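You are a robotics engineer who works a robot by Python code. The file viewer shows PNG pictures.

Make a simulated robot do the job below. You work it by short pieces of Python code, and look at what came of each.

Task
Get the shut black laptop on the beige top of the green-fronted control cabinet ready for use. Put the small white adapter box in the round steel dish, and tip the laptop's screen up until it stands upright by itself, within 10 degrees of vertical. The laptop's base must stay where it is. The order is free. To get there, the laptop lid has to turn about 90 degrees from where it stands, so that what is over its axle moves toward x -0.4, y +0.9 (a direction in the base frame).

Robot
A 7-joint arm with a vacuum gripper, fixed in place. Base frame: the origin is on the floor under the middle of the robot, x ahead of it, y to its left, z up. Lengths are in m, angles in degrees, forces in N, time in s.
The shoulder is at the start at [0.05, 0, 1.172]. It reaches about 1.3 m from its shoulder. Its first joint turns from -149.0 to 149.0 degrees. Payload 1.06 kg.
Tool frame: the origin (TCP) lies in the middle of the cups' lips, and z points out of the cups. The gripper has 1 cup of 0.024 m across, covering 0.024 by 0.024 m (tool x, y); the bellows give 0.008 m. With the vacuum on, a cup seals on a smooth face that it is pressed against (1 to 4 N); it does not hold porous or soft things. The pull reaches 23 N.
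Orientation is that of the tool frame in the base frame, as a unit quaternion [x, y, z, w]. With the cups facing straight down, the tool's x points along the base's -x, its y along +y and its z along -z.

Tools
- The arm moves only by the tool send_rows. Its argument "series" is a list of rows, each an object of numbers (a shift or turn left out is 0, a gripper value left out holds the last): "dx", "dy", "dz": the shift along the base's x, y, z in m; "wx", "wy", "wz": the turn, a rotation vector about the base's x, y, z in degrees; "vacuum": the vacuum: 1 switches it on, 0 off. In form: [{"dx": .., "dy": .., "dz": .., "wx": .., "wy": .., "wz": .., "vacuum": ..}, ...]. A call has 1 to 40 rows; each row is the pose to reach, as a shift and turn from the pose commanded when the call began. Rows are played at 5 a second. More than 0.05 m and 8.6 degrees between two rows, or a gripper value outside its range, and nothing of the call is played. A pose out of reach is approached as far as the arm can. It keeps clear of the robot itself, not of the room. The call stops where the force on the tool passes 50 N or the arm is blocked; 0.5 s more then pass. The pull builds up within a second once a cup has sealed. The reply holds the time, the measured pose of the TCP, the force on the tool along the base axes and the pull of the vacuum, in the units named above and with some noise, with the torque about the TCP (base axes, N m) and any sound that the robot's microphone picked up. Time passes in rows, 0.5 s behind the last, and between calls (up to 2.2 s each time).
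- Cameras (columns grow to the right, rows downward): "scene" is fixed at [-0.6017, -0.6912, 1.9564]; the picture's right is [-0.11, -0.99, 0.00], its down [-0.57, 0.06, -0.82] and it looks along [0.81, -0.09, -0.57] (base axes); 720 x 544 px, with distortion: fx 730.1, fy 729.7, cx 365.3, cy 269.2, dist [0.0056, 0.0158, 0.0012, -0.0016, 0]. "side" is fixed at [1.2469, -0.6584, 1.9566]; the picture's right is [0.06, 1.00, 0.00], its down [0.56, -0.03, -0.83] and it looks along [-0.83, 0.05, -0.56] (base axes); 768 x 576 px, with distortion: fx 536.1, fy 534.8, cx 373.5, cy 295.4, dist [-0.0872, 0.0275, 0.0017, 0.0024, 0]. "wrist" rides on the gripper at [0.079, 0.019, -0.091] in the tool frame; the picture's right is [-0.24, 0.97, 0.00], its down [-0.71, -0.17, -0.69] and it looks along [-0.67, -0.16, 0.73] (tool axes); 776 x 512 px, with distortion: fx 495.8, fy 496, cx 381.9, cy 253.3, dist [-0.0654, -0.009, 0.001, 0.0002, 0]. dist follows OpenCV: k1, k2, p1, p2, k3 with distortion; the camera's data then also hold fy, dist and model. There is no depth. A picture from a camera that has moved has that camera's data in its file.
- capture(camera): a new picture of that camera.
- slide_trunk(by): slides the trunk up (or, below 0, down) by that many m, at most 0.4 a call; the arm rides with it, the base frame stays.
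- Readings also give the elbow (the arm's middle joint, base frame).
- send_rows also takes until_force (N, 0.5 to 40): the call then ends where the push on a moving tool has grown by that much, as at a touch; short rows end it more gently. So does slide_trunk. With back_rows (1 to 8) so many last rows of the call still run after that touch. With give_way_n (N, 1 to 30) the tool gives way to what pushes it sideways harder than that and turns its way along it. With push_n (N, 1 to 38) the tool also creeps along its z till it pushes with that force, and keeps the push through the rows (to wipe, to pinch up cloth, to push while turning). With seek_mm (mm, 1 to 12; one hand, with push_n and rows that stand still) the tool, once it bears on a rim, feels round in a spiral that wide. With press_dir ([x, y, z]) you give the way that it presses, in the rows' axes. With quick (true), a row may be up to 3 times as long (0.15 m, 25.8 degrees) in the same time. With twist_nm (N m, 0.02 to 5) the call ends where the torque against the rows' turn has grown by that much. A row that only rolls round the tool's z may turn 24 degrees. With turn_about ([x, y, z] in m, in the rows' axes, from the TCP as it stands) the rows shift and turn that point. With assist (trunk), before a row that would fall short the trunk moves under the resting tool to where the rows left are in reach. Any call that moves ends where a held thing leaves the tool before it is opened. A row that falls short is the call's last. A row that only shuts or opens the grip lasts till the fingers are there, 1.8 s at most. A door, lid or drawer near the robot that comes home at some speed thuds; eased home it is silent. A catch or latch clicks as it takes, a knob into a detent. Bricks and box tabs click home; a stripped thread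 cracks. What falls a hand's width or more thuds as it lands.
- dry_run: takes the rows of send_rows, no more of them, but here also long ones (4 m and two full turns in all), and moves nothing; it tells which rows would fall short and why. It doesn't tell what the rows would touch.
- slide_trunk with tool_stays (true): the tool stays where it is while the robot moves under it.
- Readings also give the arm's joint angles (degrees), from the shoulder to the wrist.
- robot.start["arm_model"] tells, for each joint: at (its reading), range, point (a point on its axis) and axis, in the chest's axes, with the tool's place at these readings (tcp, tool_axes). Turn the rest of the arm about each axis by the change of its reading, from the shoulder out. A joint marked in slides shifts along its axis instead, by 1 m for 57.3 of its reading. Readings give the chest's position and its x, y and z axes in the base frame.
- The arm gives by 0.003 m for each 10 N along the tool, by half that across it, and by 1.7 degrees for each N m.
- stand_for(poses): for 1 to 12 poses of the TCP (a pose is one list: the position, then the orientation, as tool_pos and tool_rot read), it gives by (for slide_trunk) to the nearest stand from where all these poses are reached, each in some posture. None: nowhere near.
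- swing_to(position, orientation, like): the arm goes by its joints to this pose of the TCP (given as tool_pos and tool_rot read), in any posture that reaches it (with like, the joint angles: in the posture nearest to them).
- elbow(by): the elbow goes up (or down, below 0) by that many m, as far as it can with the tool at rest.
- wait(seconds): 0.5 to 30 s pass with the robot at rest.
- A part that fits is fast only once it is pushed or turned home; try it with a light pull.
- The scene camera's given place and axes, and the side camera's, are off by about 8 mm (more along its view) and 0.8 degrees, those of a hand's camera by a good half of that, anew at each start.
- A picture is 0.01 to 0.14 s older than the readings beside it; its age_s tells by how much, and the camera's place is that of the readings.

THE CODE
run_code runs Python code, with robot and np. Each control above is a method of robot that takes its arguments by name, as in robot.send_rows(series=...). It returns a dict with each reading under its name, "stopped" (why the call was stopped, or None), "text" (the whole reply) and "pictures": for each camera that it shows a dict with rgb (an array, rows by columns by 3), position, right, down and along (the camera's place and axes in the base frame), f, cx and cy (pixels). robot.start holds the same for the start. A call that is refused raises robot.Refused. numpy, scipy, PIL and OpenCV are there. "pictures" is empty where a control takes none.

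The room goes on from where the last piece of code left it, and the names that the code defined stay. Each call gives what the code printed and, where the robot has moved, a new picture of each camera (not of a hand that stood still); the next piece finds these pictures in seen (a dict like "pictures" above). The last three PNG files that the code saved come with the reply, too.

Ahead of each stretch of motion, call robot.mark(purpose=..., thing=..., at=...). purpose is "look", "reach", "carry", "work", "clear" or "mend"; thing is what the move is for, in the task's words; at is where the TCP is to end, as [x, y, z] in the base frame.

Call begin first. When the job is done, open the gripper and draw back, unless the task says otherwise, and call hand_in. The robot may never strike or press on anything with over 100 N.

Request:
begin()

```text
The code runs in /workdir/runs/start0.
time_s: 0.0
tool_pos: [0.7127, -0.2739, 1.1298]
tool_rot: [0.0, 1.0, 0.0, 0.0]
contact_force: [0.6, -0.2, -0.3]
moment: [-0.01, 0.0, 0.0]
pull: 0.0
joint angles: [22.5, 102.0, 7.3, 7.3, 0.0, -101.9, -22.5]
elbow: [0.6231, -0.2367, 1.3024]
trunk travel left (down, up): [-0.667, 0.043]
chest position: [0.0002, 0.0009, 1.1718]
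chest axes: [[1.0, 0.0, 0.0], [0.0, 1.0, 0.0], [0.0, 0.0, 1.0]]
at 0 s; pictures: scene, wrist, side
```

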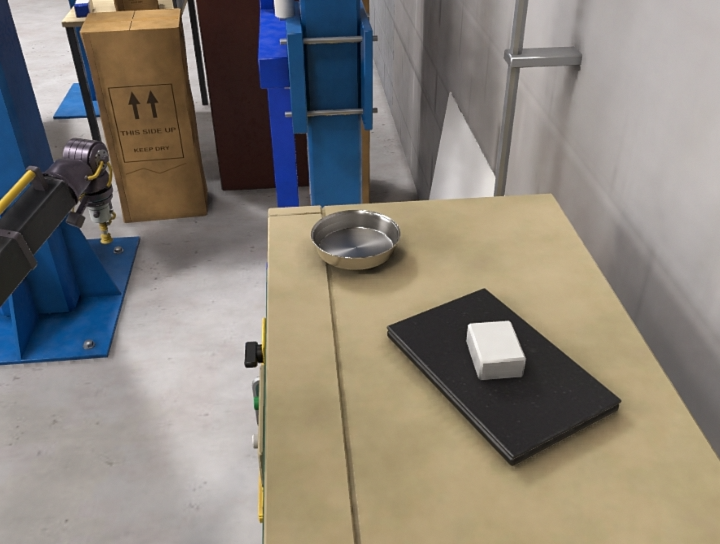

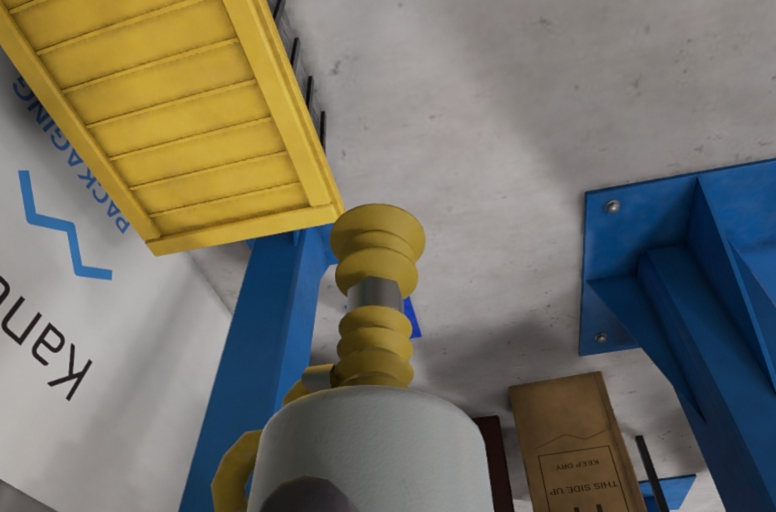

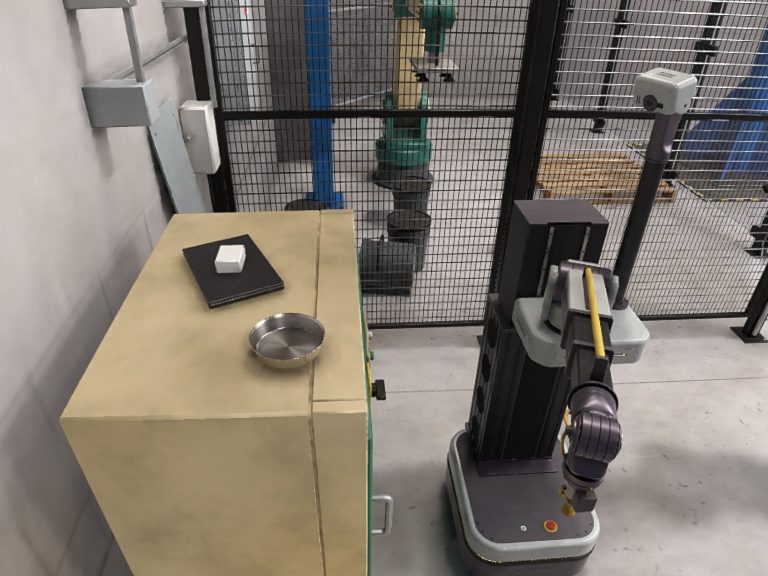

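```python
import json, cv2
from PIL import Image
s=robot.start
for k,v in s.items():
    if k!='pictures': print(k, v)
for c,p in s['pictures'].items():
    print(c,{k:v for k,v in p.items() if k!='rgb'})
P0=s['pictures']
def crop(p,box,sc,name):
    im=Image.fromarray(p['rgb']).crop(box)
    im=im.resize((im.width*sc,im.height*sc),Image.BICUBIC); im.save(name)
crop(P0['scene'],(370,270,640,480),4,'a.png')
crop(P0['side'],(170,220,340,380),6,'b.png')
```

```text
stopped None
text time_s: 0.0
tool_pos: [0.7127, -0.2739, 1.1298]
tool_rot: [0.0, 1.0, 0.0, 0.0]
contact_force: [0.6, -0.2, -0.3]
moment: [-0.01, 0.0, 0.0]
pull: 0.0
joint angles: [22.5, 102.0, 7.3, 7.3, 0.0, -101.9, -22.5]
elbow: [0.6231, -0.2367, 1.3024]
trunk travel left (down, up): [-0.667, 0.043]
chest position: [0.0002, 0.0009, 1.1718]
chest axes: [[1.0, 0.0, 0.0], [0.0, 1.0, 0.0], [0.0, 0.0, 1.0]]
time_s 0.0
tool_pos [0.7127, -0.2739, 1.1298]
tool_rot [0.0, 1.0, 0.0, 0.0]
contact_force [0.6, -0.2, -0.3]
moment [-0.01, 0.0, 0.0]
pull 0.0
joint angles [22.5, 102.0, 7.3, 7.3, 0.0, -101.9, -22.5]
elbow [0.6231, -0.2367, 1.3024]
trunk travel left (down, up) [-0.667, 0.043]
chest position [0.0002, 0.0009, 1.1718]
chest axes [[1.0, 0.0, 0.0], [0.0, 1.0, 0.0], [0.0, 0.0, 1.0]]
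arm_model {'at': [22.48, 101.95, 7.25, 7.25, 0.0, -101.95, -22.48], 'range': [[-147.0, 147.0], [38.0, 138.0], [0.0, 18.0], [0.0, 18.0], [-164.0, 164.0], [-115.0, 115.0], [-172.0, 172.0]], 'point': [[0.05, 0.0, -0.1299], [0.05, 0.0, 0.0001], [0.4899, -0.182, 0.1008], [0.6224, -0.2368, 0.1312], [0.6224, -0.2368, 0.1312], [0.7128, -0.2742, 0.1519], [0.7128, -0.2742, 0.0869]], 'axis': [[0.0, 0.0, -1.0], [-0.3823, -0.924, 0.0], [0.904, -0.374, 0.2071], [0.904, -0.374, 0.2071], [0.904, -0.374, 0.2071], [-0.3823, -0.924, 0.0], [0.0, 0.0, -1.0]], 'slides': [False, False, True, True, False, False, False], 'tcp': [0.7128, -0.2742, -0.0411], 'tool_axes': [[-1.0, 0.0, 0.0], [0.0, 1.0, 0.0], [0.0, 0.0, -1.0]]}
scene {'position': array([-0.6017, -0.6912,  1.9564]), 'right': array([-0.1125, -0.9936,  0.    ]), 'down': array([-0.5691,  0.0645, -0.8197]), 'along': array([ 0.8145, -0.0922, -0.5727]), 'f': 730.1, 'cx': 365.3, 'cy': 269.2, 'fy': 729.7, 'dist': array([ 0.0056,  0.0158,  0.0012, -0.0016,  0.    ]), 'model': 'radial', 'age_s': 0.048}
wrist {'position': array([ 0.6338, -0.2561,  1.2218]), 'right': array([0.235 , 0.9721, 0.    ]), 'down': array([ 0.7079, -0.1711,  0.6853]), 'along': array([ 0.6661, -0.161 , -0.7282]), 'f': 495.8, 'cx': 381.9, 'cy': 253.3, 'fy': 496.0, 'dist': array([-0.0654, -0.009 ,  0.001 ,  0.0002,  0.    ]), 'model': 'radial', 'age_s': 0.035}
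side {'position': array([ 1.2469, -0.6584,  1.9566]), 'right': array([0.0621, 0.9981, 0.    ]), 'down': array([ 0.5589, -0.0348, -0.8285]), 'along': array([-0.8269,  0.0515, -0.56  ]), 'f': 536.1, 'cx': 373.5, 'cy': 295.4, 'fy': 534.8, 'dist': array([-0.0872,  0.0275,  0.0017,  0.0024,  0.    ]), 'model': 'radial', 'age_s': 0.046}
at 0 s; pictures: a.png, b.png
```

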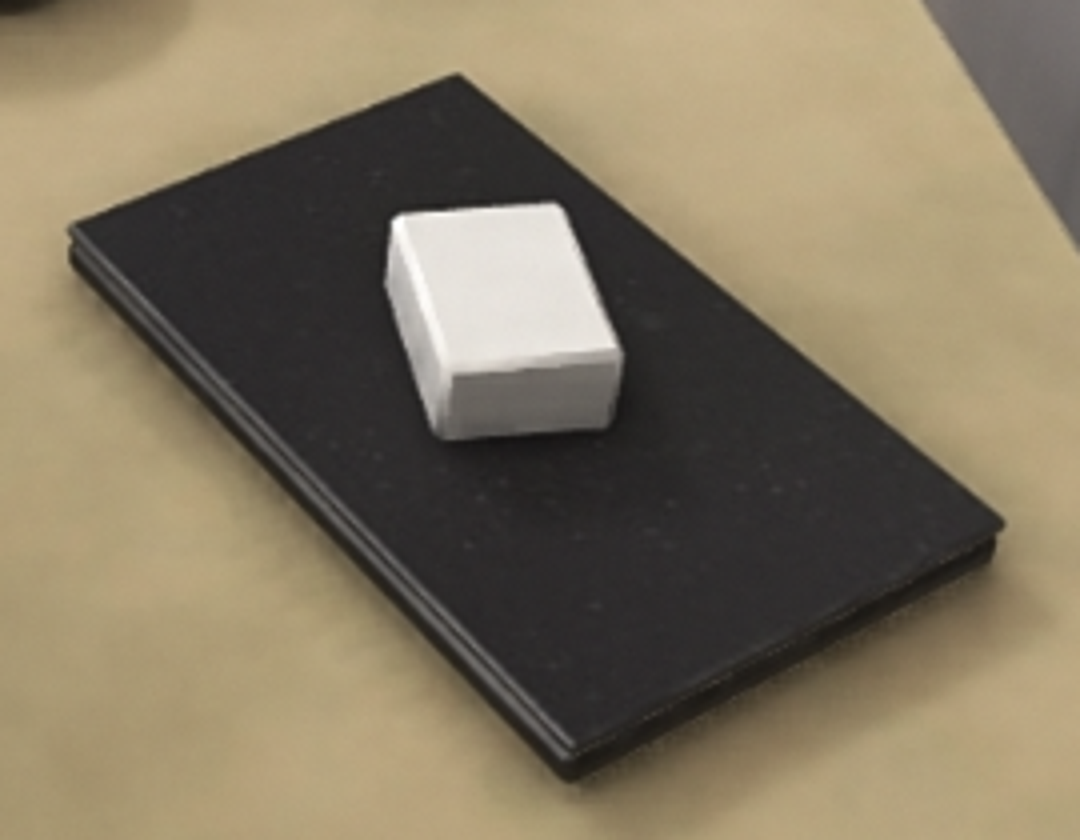

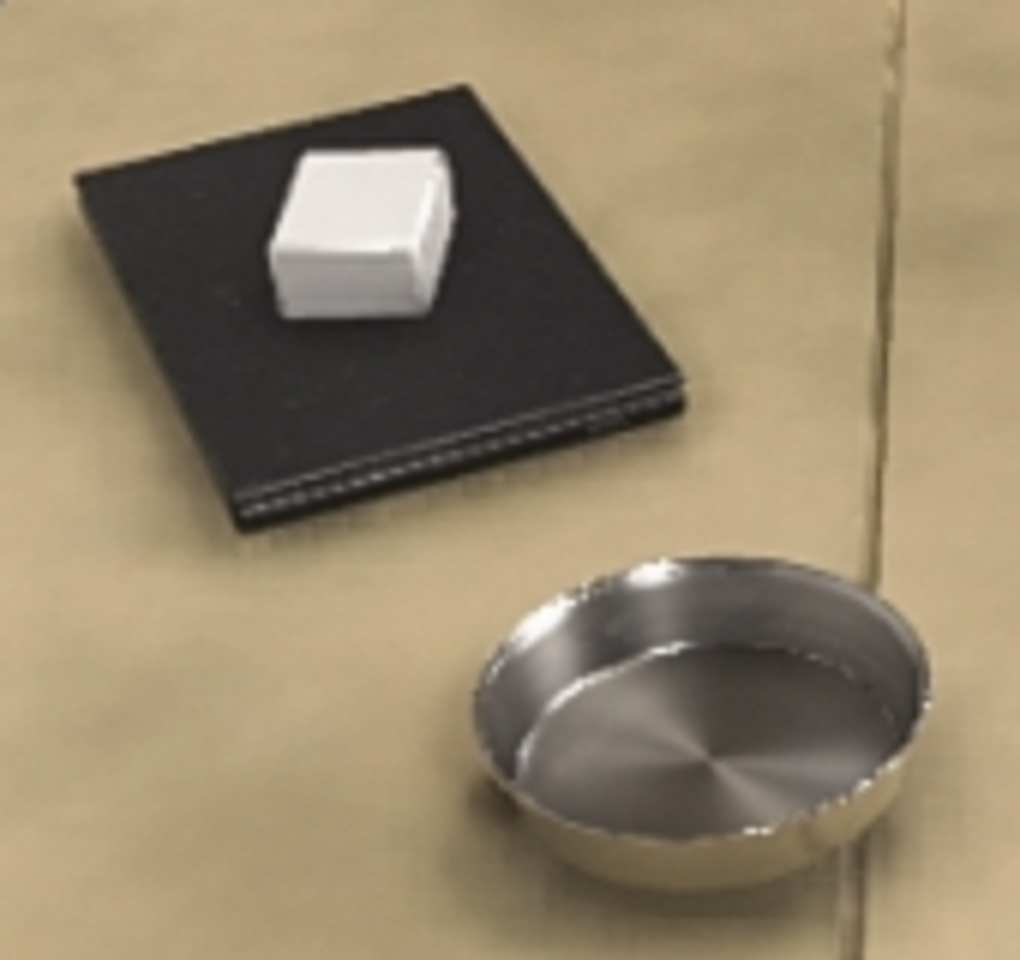

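```python
from scipy.spatial.transform import Rotation as Rot
from scipy.optimize import least_squares
np.set_printoptions(precision=4,suppress=True)
def KD(p): return np.array([[p['f'],0,p['cx']],[0,p['fy'],p['cy']],[0,0,1]]), np.array(p['dist'],float)
def RR(p): return np.array([p['right'],p['down'],p['along']])
def ray(p,uv):
    K,D=KD(p)
    n=cv2.undistortPoints(np.array([[uv]],float),K,D)[0,0]
    d=RR(p).T@np.array([n[0],n[1],1]); return np.array(p['position']),d/np.linalg.norm(d)
def proj(p,X):
    K,D=KD(p); X=np.atleast_2d(X)
    Xc=(X-p['position'])@RR(p).T
    return cv2.projectPoints(Xc,np.zeros(3),np.zeros(3),K,D)[0][:,0]
def tri(*obs):
    A=np.zeros((3,3));b=np.zeros(3);rs=[]
    for p,uv in obs:
        o,d=ray(p,uv);M=np.eye(3)-np.outer(d,d);A+=M;b+=M@o;rs.append((o,M))
    X=np.linalg.solve(A,b)
    return X,[np.linalg.norm(M@(X-o)) for o,M in rs]
def onz(p,uv,z):
    o,d=ray(p,uv);return o+d*(z-o[2])/d[2]
ca=lambda u,v:(370+u/4-.5,270+v/4-.5)
cb=lambda u,v:(170+u/6-.5,220+v/6-.5)
pts={'A':(ca(72,226),cb(683,376)),'B':(ca(458,72),cb(234,497)),'C':(ca(1005,522),cb(75,178)),'D':(ca(575,748),cb(467,85)),
'b1':(ca(397,214),cb(415,250)),'b2':(ca(560,203),cb(272,250)),'b3':(ca(622,350),cb(303,151)),'b4':(ca(448,368),cb(443,149)),
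'cab1':((268.5,208.5),(366,414)),'cab2':((551,194.5),(60,418)),'tcp':((105.5,241),(568,511))}
for k,(a,b) in pts.items():
    print(k,*tri((P0['scene'],a),(P0['side'],b)))
print(proj(P0['scene'],s['tool_pos']),proj(P0['side'],s['tool_pos']))
crop(P0['scene'],(250,180,430,290),6,'a.png')
crop(P0['scene'],(50,130,150,260),7,'b.png')
crop(P0['side'],(530,420,630,540),7,'c.png')
```

```text
A [ 0.1968 -0.8076  1.2924] [np.float64(0.006005181097129949), np.float64(0.006005181097129711)]
B [ 0.2687 -0.9664  1.2936] [np.float64(0.006077439320689924), np.float64(0.006077439320690279)]
C [ 0.0179 -1.082   1.2923] [np.float64(0.00396117479584231), np.float64(0.003961174795842373)]
D [-0.055  -0.9222  1.2923] [np.float64(0.00375518185593575), np.float64(0.003755181855935377)]
b1 [ 0.1493 -0.9126  1.3259] [np.float64(0.005606560639975598), np.float64(0.005606560639975665)]
b2 [ 0.1469 -0.9688  1.3272] [np.float64(0.005550615384078345), np.float64(0.005550615384078036)]
b3 [ 0.0704 -0.9686  1.3292] [np.float64(0.004264898123895643), np.float64(0.004264898123895628)]
b4 [ 0.0703 -0.9115  1.3275] [np.float64(0.004603882977350542), np.float64(0.004603882977350311)]
cab1 [ 0.596  -0.6378  1.2675] [np.float64(0.006834140431699981), np.float64(0.006834140431700117)]
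cab2 [ 0.5778 -1.1774  1.2697] [np.float64(0.006647287224508137), np.float64(0.006647287224508308)]
tcp [ 0.727  -0.2953  1.1385] [np.float64(0.0053640771930287875), np.float64(0.005364077193028616)]
[[ 91.7418 248.1701]] [[572.9285 506.9516]]
at 0 s; pictures: a.png, b.png, c.png
```

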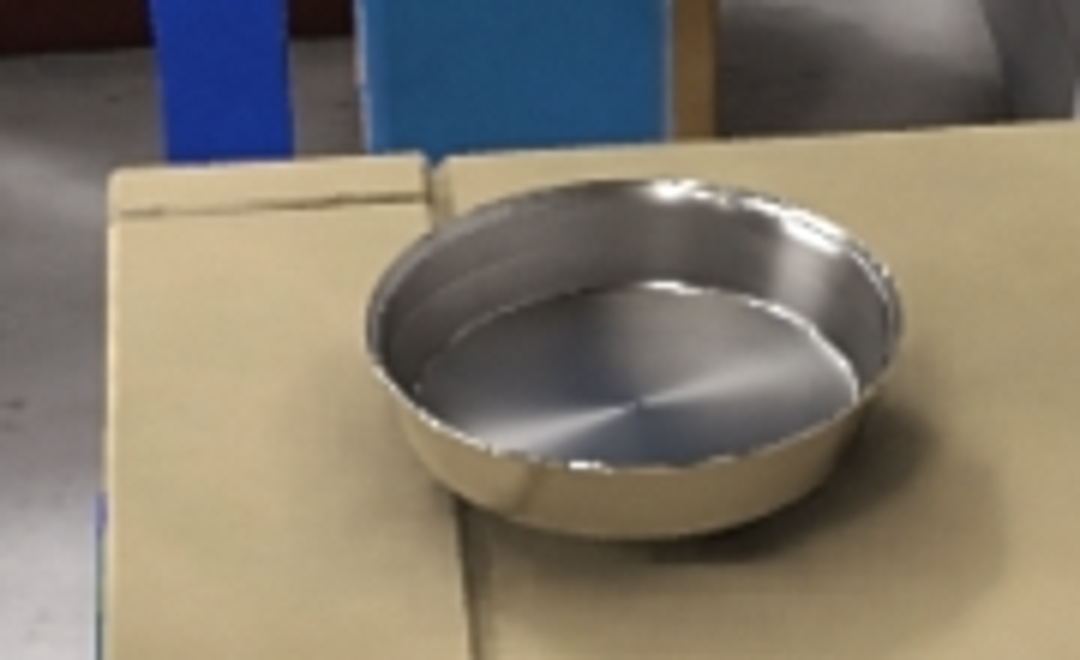

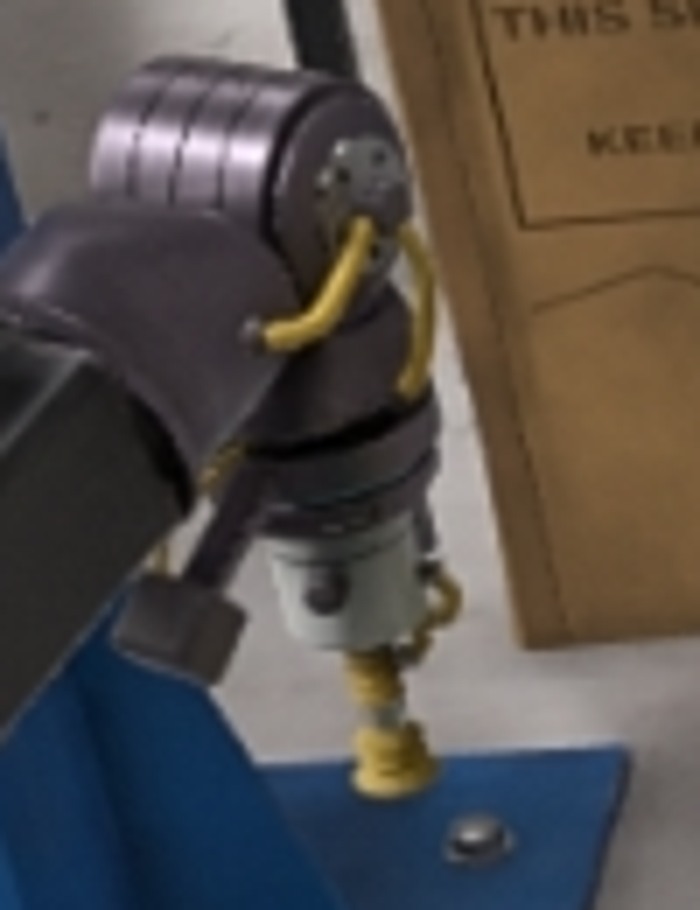

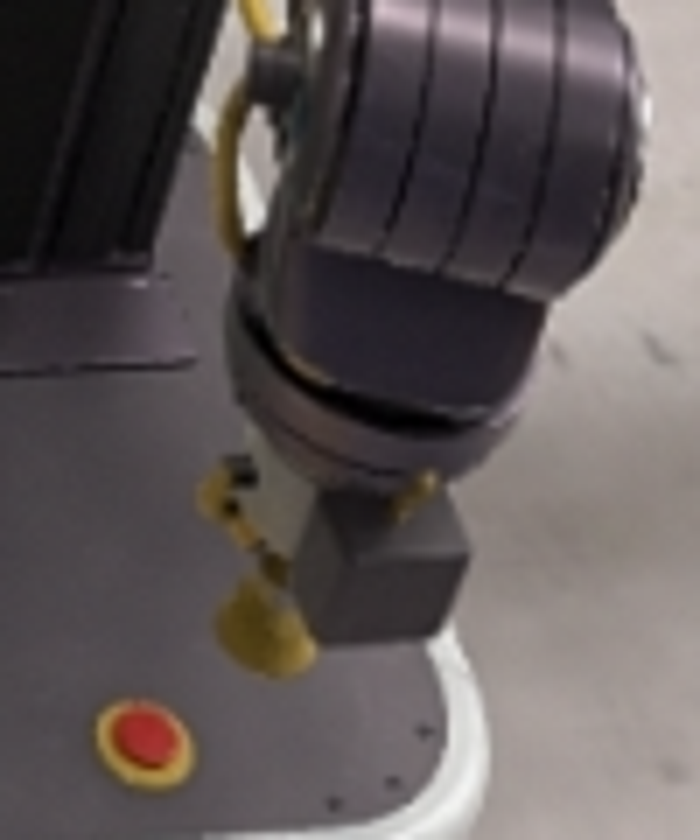

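```python
cs=lambda u,v:(50+u/7-.5,130+v/7-.5)
cd=lambda u,v:(530+u/7-.5,420+v/7-.5)
t,_=tri((P0['scene'],cs(395,778)),(P0['side'],cd(266,640)));print(t,_)
b,_=tri((P0['scene'],cs(180,630)),(P0['side'],cd(385,570)));print(b,_,b-t)
print(proj(P0['scene'],P0['wrist']['position']),proj(P0['side'],P0['wrist']['position']))
cq=lambda u,v:(250+u/6-.5,180+v/6-.5)
print('dish floor centre',tri((P0['scene'],cq(637,404)),(P0['side'],cb(716,765))))
print('dish rim centre',tri((P0['scene'],cq(635,322)),(P0['side'],cb(703,697))))
q=robot.capture(camera='side'); print(q.keys())
crop(P0['side'],(440,180,680,576),3,'a.png')
crop(P0['scene'],(0,100,200,330),4,'b.png')
```

```text
[ 0.7271 -0.2963  1.1392] [np.float64(0.005288930096366648), np.float64(0.005288930096366824)]
[ 0.733  -0.2609  1.1825] [np.float64(0.012465243152761676), np.float64(0.01246524315276171)] [0.0059 0.0354 0.0433]
[[ 63.5573 230.891 ]] [[578.0983 436.9823]]
dish floor centre (array([ 0.4215, -0.7826,  1.2828]), [np.float64(0.008205943462147439), np.float64(0.0082059434621474)])
dish rim centre (array([ 0.4207, -0.7833,  1.3106]), [np.float64(0.007105988817183498), np.float64(0.00710598881718343)])
dict_keys(['stopped', 'text', 'taken', 'pictures'])
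at 0 s; pictures: a.png, b.png
```

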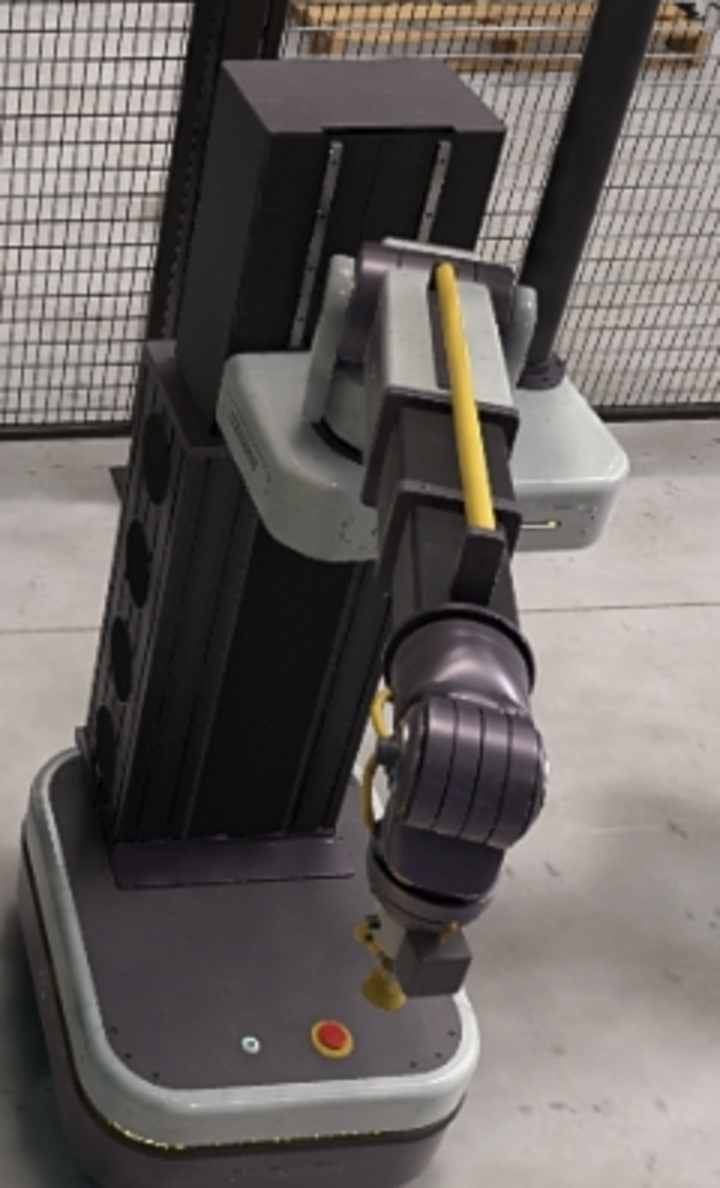

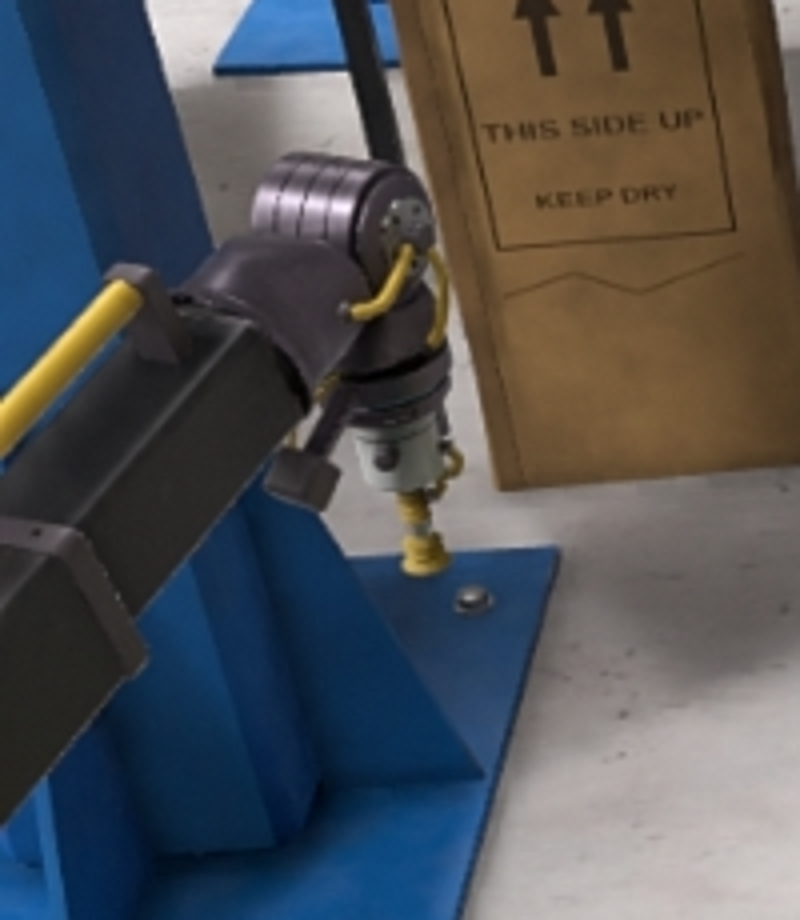

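```python
Q0=[0,1,0,0]; R0=Rot.from_quat(Q0)
ax=np.array([-0.91,-0.414,0]); ax/=np.linalg.norm(ax)   # opening axis
print(Rot.from_rotvec(ax*np.pi/2).apply([0,0,1]))
H=np.array([0.062,-0.85,1.28]); out=np.array([0.414,-0.91,0])
poses=[[0.10,-0.927,1.385]+Q0,[0.41,-0.765,1.385]+Q0,[0.41,-0.765,1.31]+Q0]
for th in (0,15,30,45,60,75,92):
    R=Rot.from_rotvec(ax*np.radians(th))
    poses.append(list(H+R.apply(out*0.15+[0,0,.005]))+list((R*R0).as_quat()))
print(robot.stand_for(poses=[[float(x) for x in p] for p in poses])['text'])
def arc_path(p0,p1,n,zf):
    c=np.array([0.05,0]);a=p0[:2]-c;b=p1[:2]-c
    r0,r1=np.hypot(*a),np.hypot(*b);f0,f1=np.arctan2(a[1],a[0]),np.arctan2(b[1],b[0])
    u=np.linspace(0,1,400)
    r=r0+(r1-r0)*u;f=f0+(f1-f0)*u
    P=np.c_[c[0]+r*np.cos(f),c[1]+r*np.sin(f),p0[2]+(p1[2]-p0[2])*zf(u)]
    return resample(P,n)
def ease(n,ramp=0.2):
    t=(np.arange(n)+.5)/n; v=np.minimum(1,np.minimum(t,1-t)/ramp); return np.cumsum(v)/v.sum()
def resample(P,n,ramp=0.2):
    L=np.r_[0,np.cumsum(np.linalg.norm(np.diff(P,axis=0),axis=1))]
    sL=ease(n,ramp)*L[-1]
    return np.array([np.interp(sL,L,P[:,i]) for i in range(3)]).T
def rows_from(P,p0,**kw):
    return [dict(dx=float(p[0]-p0[0]),dy=float(p[1]-p0[1]),dz=float(p[2]-p0[2]),**kw) for p in P]
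p0=np.array(s['tool_pos'])+[0,0,0.04]
P=arc_path(p0,np.array([0.10,-0.927,1.385]),28,lambda u:1-(1-np.minimum(u/0.45,1))**2)
print(P, np.linalg.norm(np.diff(P,axis=0),axis=1).max())
print(robot.dry_run(series=rows_from(P,p0))['text'])
```

```text
[-0.4141  0.9102  0.    ]
by: 0.0
[[ 0.7123 -0.2765  1.1729]
 [ 0.7112 -0.2845  1.1819]
 [ 0.709  -0.2981  1.1969]
 [ 0.7053 -0.3175  1.2172]
 [ 0.6996 -0.3433  1.2424]
 [ 0.691  -0.376   1.2715]
 [ 0.68   -0.4106  1.2987]
 [ 0.6665 -0.4464  1.3231]
 [ 0.6504 -0.4833  1.3442]
 [ 0.6315 -0.5208  1.3614]
 [ 0.6098 -0.5585  1.3741]
 [ 0.5853 -0.5959  1.3821]
 [ 0.5583 -0.6323  1.385 ]
 [ 0.5293 -0.6672  1.385 ]
 [ 0.4983 -0.7004  1.385 ]
 [ 0.4655 -0.7318  1.385 ]
 [ 0.431  -0.7613  1.385 ]
 [ 0.395  -0.7889  1.385 ]
 [ 0.3575 -0.8146  1.385 ]
 [ 0.3187 -0.8382  1.385 ]
 [ 0.2788 -0.8597  1.385 ]
 [ 0.2377 -0.8791  1.385 ]
 [ 0.1965 -0.8961  1.385 ]
 [ 0.1622 -0.9085  1.385 ]
 [ 0.1351 -0.9171  1.385 ]
 [ 0.1157 -0.9228  1.385 ]
 [ 0.1039 -0.926   1.385 ]
 [ 0.1    -0.927   1.385 ]] 0.045404411846326445
would fall short: row 8, 9, 10, 11, 12, 13, 14, 15, 16, 17, 18, 19, 20, 21, 22, 23, 24, 25, 26, 27, 28 (row 8: the arm would meet the robot's body; short by 0.02 m and 0.0 degrees; another posture of the arm reaches the last pose; with assist the robot looks for a place from which the rows are in reach)
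at 0 s; pictures: scene, wrist, side
```

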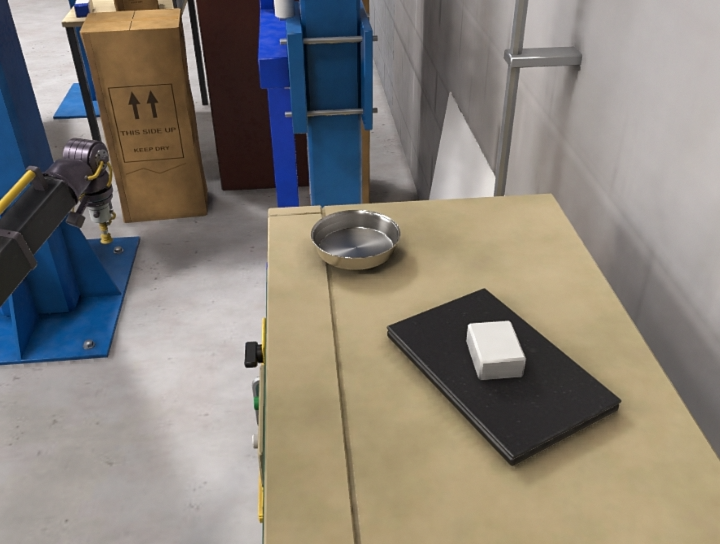

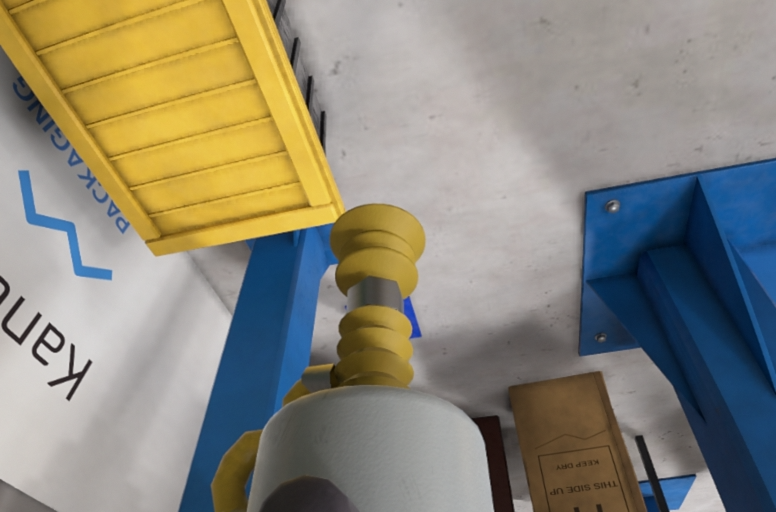

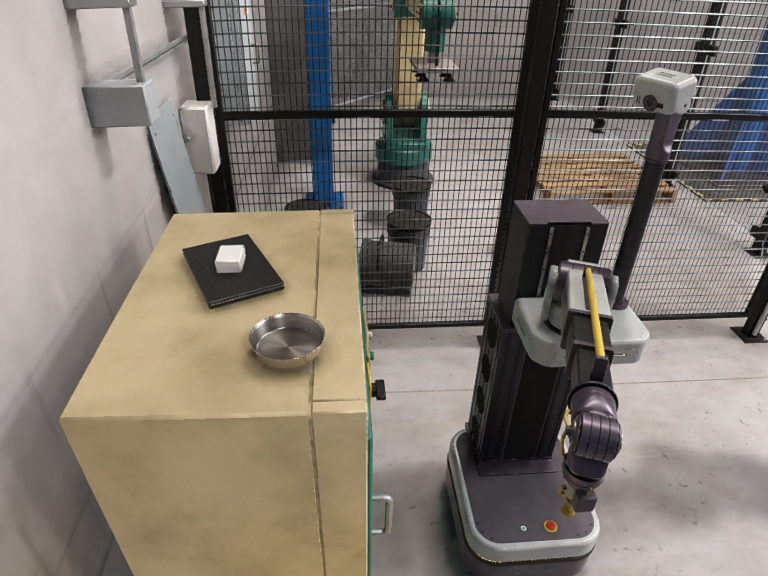

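```python
def rows_pose(P,Rs,p0,R0_,vac=None):
    out=[]
    for p,R in zip(P,Rs):
        w=np.degrees((R*R0_.inv()).as_rotvec())
        d=dict(dx=float(p[0]-p0[0]),dy=float(p[1]-p0[1]),dz=float(p[2]-p0[2]),wx=float(w[0]),wy=float(w[1]),wz=float(w[2]))
        if vac is not None: d['vacuum']=vac
        out.append(d)
    return out
Rz=lambda a:Rot.from_euler('z',a,degrees=True)
for yaw,k in ((25,28),(25,10),(40,10),(-60,28)):
    Rs=[Rz(yaw*min(1,(i+1)/k))*R0 for i in range(28)]
    print(yaw,k,robot.dry_run(series=rows_pose(P,Rs,p0,R0))['text'])
# pure rise at several yaws
for yaw in (-22.5,0,20,40,67.5,90,120,150):
    rows=[dict(wz=yaw)]+[dict(wz=yaw,dz=0.01*i) for i in range(1,25)]
    print(yaw,robot.dry_run(series=rows)['text'][-260:])
```

```text
25 28 every row is in reach
25 10 every row is in reach
40 10 every row is in reach
-60 28 would fall short: row 8, 9, 10, 11, 12, 13, 14, 15, 16, 17, 18, 19, 20, 21, 22, 23, 24, 25, 26, 27, 28 (row 8: the arm would meet the robot's body; short by 0.04 m and 2.0 degrees; no clear posture reaches the last pose from here; it does with the tool turned by [-8.0, 13.0, 0.0] degrees about the base axes; with assist the robot looks for a place from which the rows are in reach)
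-22.5  meet the robot's body; short by 0.01 m and 0.0 degrees; no clear posture reaches the last pose from here; it does with the tool turned by [-6.0, -14.0, 0.0] degrees about the base axes; with assist the robot looks for a place from which the rows are in reach)
0  meet the robot's body; short by 0.013 m and 0.0 degrees; no clear posture reaches the last pose from here; it does with the tool turned by [0.0, -15.0, 0.0] degrees about the base axes; with assist the robot looks for a place from which the rows are in reach)
20 meet the robot's body; short by 0.009 m and 0.0 degrees; no clear posture reaches the last pose from here; it does with the tool turned by [-14.0, -5.0, 0.0] degrees about the base axes; with assist the robot looks for a place from which the rows are in reach)
40  is at the shoulder); short by 0.012 m and 1.0 degrees; no clear posture reaches the last pose from here; it does with the tool turned by [-11.0, -10.0, 0.0] degrees about the base axes; with assist the robot looks for a place from which the rows are in reach)
67.5 1 is at the shoulder); short by 0.012 m and 1.0 degrees; no clear posture reaches the last pose from here; it does with the tool turned by [-6.0, -14.0, 0.0] degrees about the base axes; with assist the robot looks for a place from which the rows are in reach)
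90 (1 is at the shoulder); short by 0.012 m and 1.0 degrees; no clear posture reaches the last pose from here; it does with the tool turned by [0.0, -15.0, 0.0] degrees about the base axes; with assist the robot looks for a place from which the rows are in reach)
120 (1 is at the shoulder); short by 0.012 m and 1.0 degrees; no clear posture reaches the last pose from here; it does with the tool turned by [8.0, -13.0, 0.0] degrees about the base axes; with assist the robot looks for a place from which the rows are in reach)
150 (1 is at the shoulder); short by 0.012 m and 1.0 degrees; no clear posture reaches the last pose from here; it does with the tool turned by [4.0, -14.0, 0.0] degrees about the base axes; with assist the robot looks for a place from which the rows are in reach)
at 0 s; pictures: scene, wrist, side
```

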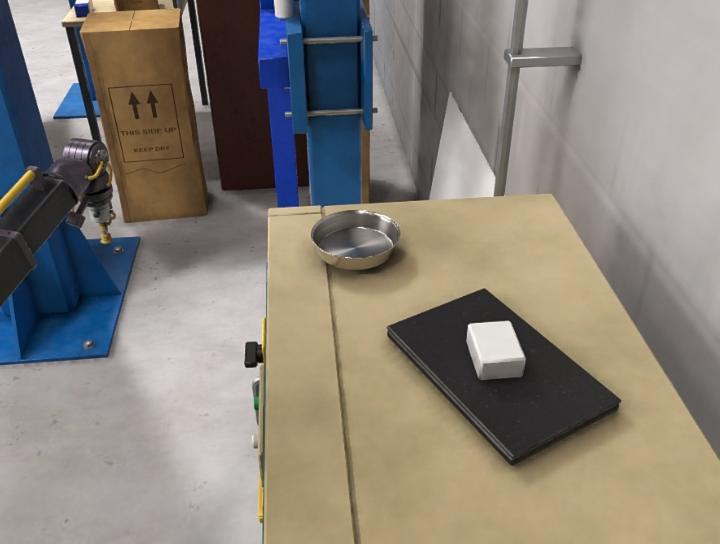

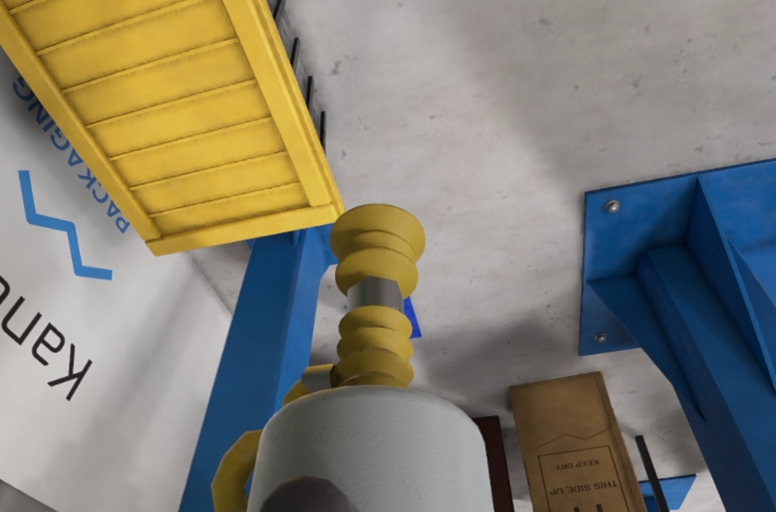

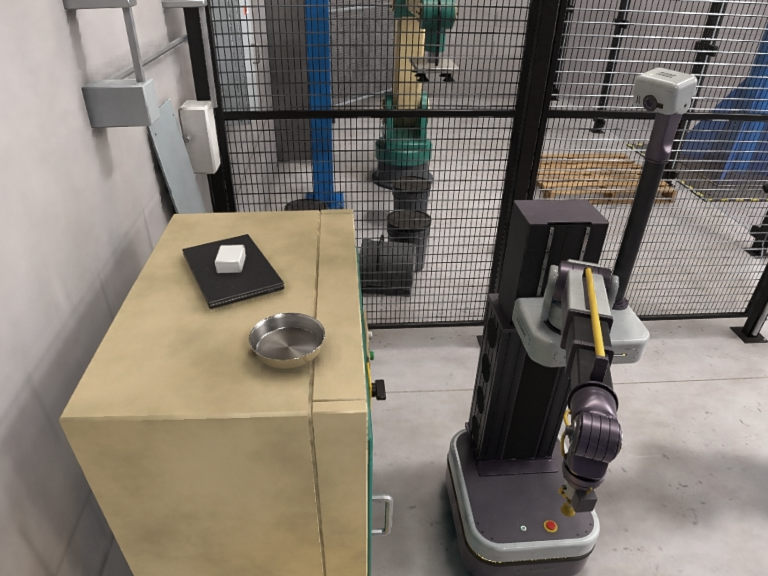

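```python
robot.mark(purpose="reach",thing="small white adapter box",at=[0.10,-0.927,1.385])
r=robot.slide_trunk(by=0.04); print(r['text'])
p0=np.array(r['tool_pos'])
P=arc_path(p0,np.array([0.10,-0.927,1.385]),28,lambda u:1-(1-np.minimum(u/0.45,1))**2)
e=np.r_[ease(20),np.ones(8)]
rows=rows_pose(P,[Rz(25*x)*R0 for x in e],p0,R0,0)
d=robot.dry_run(series=rows)['text'];print(d)
if d.startswith('every'):
    r=robot.send_rows(series=rows);print(r['text'])
```

```text
time_s: 1.2
tool_pos: [0.7132, -0.2734, 1.1695]
tool_rot: [0.0, 1.0, 0.0, 0.0]
contact_force: [-0.2, 0.2, -0.5]
moment: [0.02, -0.01, -0.01]
pull: 0.1
joint angles: [22.5, 102.1, 7.3, 7.3, 0.0, -102.1, -22.5]
elbow: [0.6219, -0.2345, 1.3407]
trunk travel left (down, up): [-0.707, 0.003]
chest position: [0.0001, 0.0004, 1.2091]
chest axes: [[1.0, 0.0, 0.0], [0.0, 1.0, 0.0], [0.0, 0.0, 1.0]]
every row is in reach
time_s: 7.1
tool_pos: [0.0989, -0.9289, 1.3856]
tool_rot: [-0.215, 0.977, 0.002, -0.001]
contact_force: [-0.9, -0.9, -1.2]
moment: [0.01, 0.0, -0.02]
pull: 0.0
joint angles: [86.9, 111.7, 14.9, 14.9, -0.2, -111.9, -111.8]
elbow: [0.0944, -0.8364, 1.5423]
joints allow a turn about the tool's z of: [70.0, -60.0]
trunk travel left (down, up): [-0.707, 0.003]
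chest position: [0.0001, 0.0002, 1.2091]
chest axes: [[1.0, 0.0, 0.0], [0.0, 1.0, 0.0001], [0.0, -0.0001, 1.0]]
at 7 s; pictures: scene, wrist, side
```

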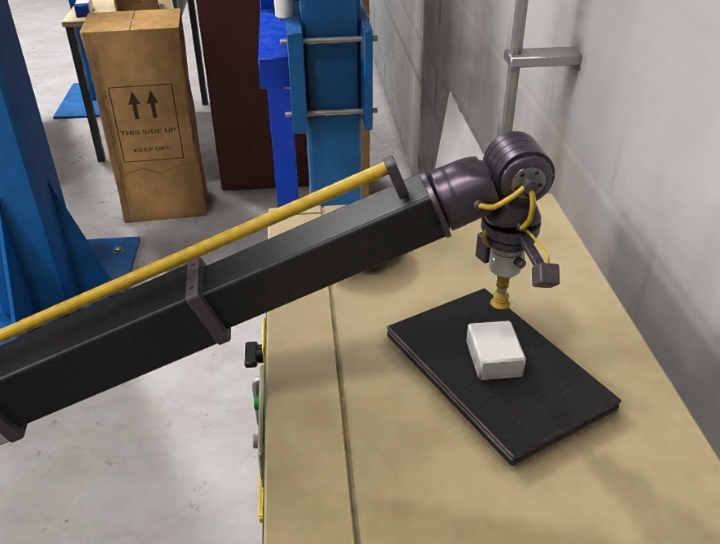

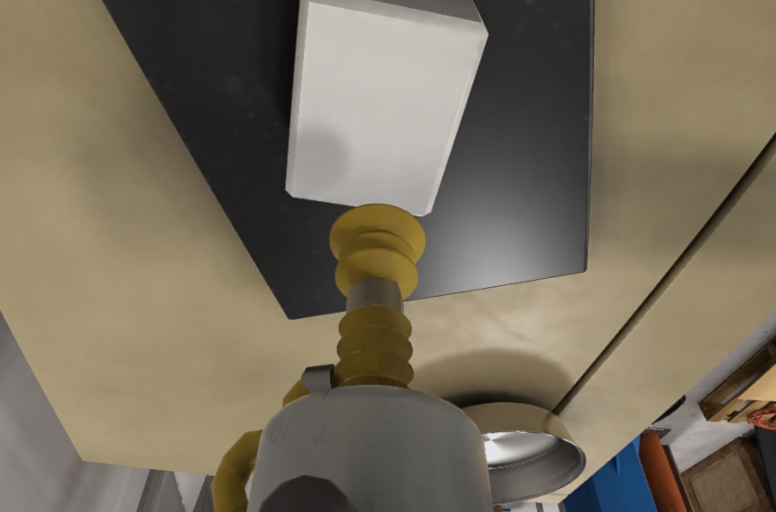

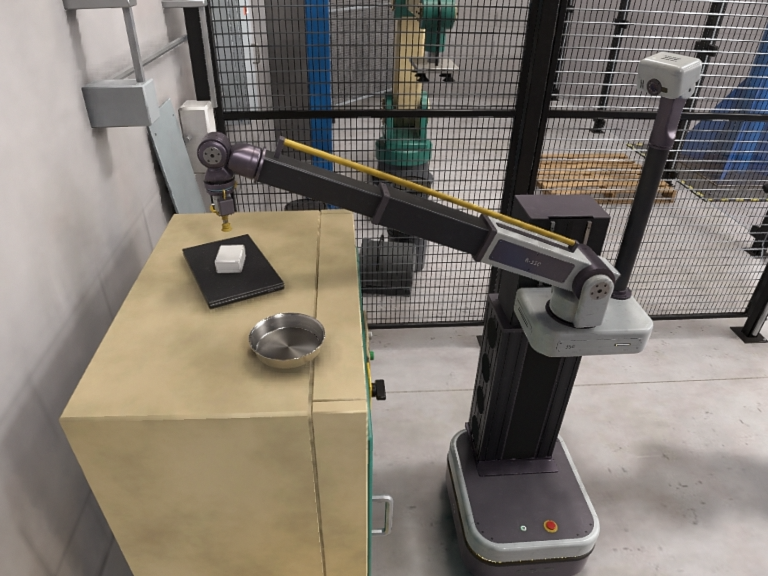

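```python
P1=dict(seen); r1=r
print({k:v for k,v in P1['wrist'].items() if k!='rgb'})
crop(P1['scene'],(455,270,545,390),9,'a.png')
crop(P1['side'],(200,205,260,285),13,'b.png')
crop(P1['wrist'],(260,0,610,340),3,'c.png')
```

```text
{'position': array([ 0.0213, -0.9453,  1.4759]), 'right': array([-0.1935,  0.9811,  0.0039]), 'down': array([0.7169, 0.1387, 0.6832]), 'along': array([ 0.6697,  0.135 , -0.7302]), 'f': 495.8, 'cx': 381.9, 'cy': 253.3, 'fy': 496.0, 'dist': array([-0.0654, -0.009 ,  0.001 ,  0.0002,  0.    ]), 'model': 'radial', 'age_s': 0.03}
at 7 s; pictures: a.png, b.png, c.png
```

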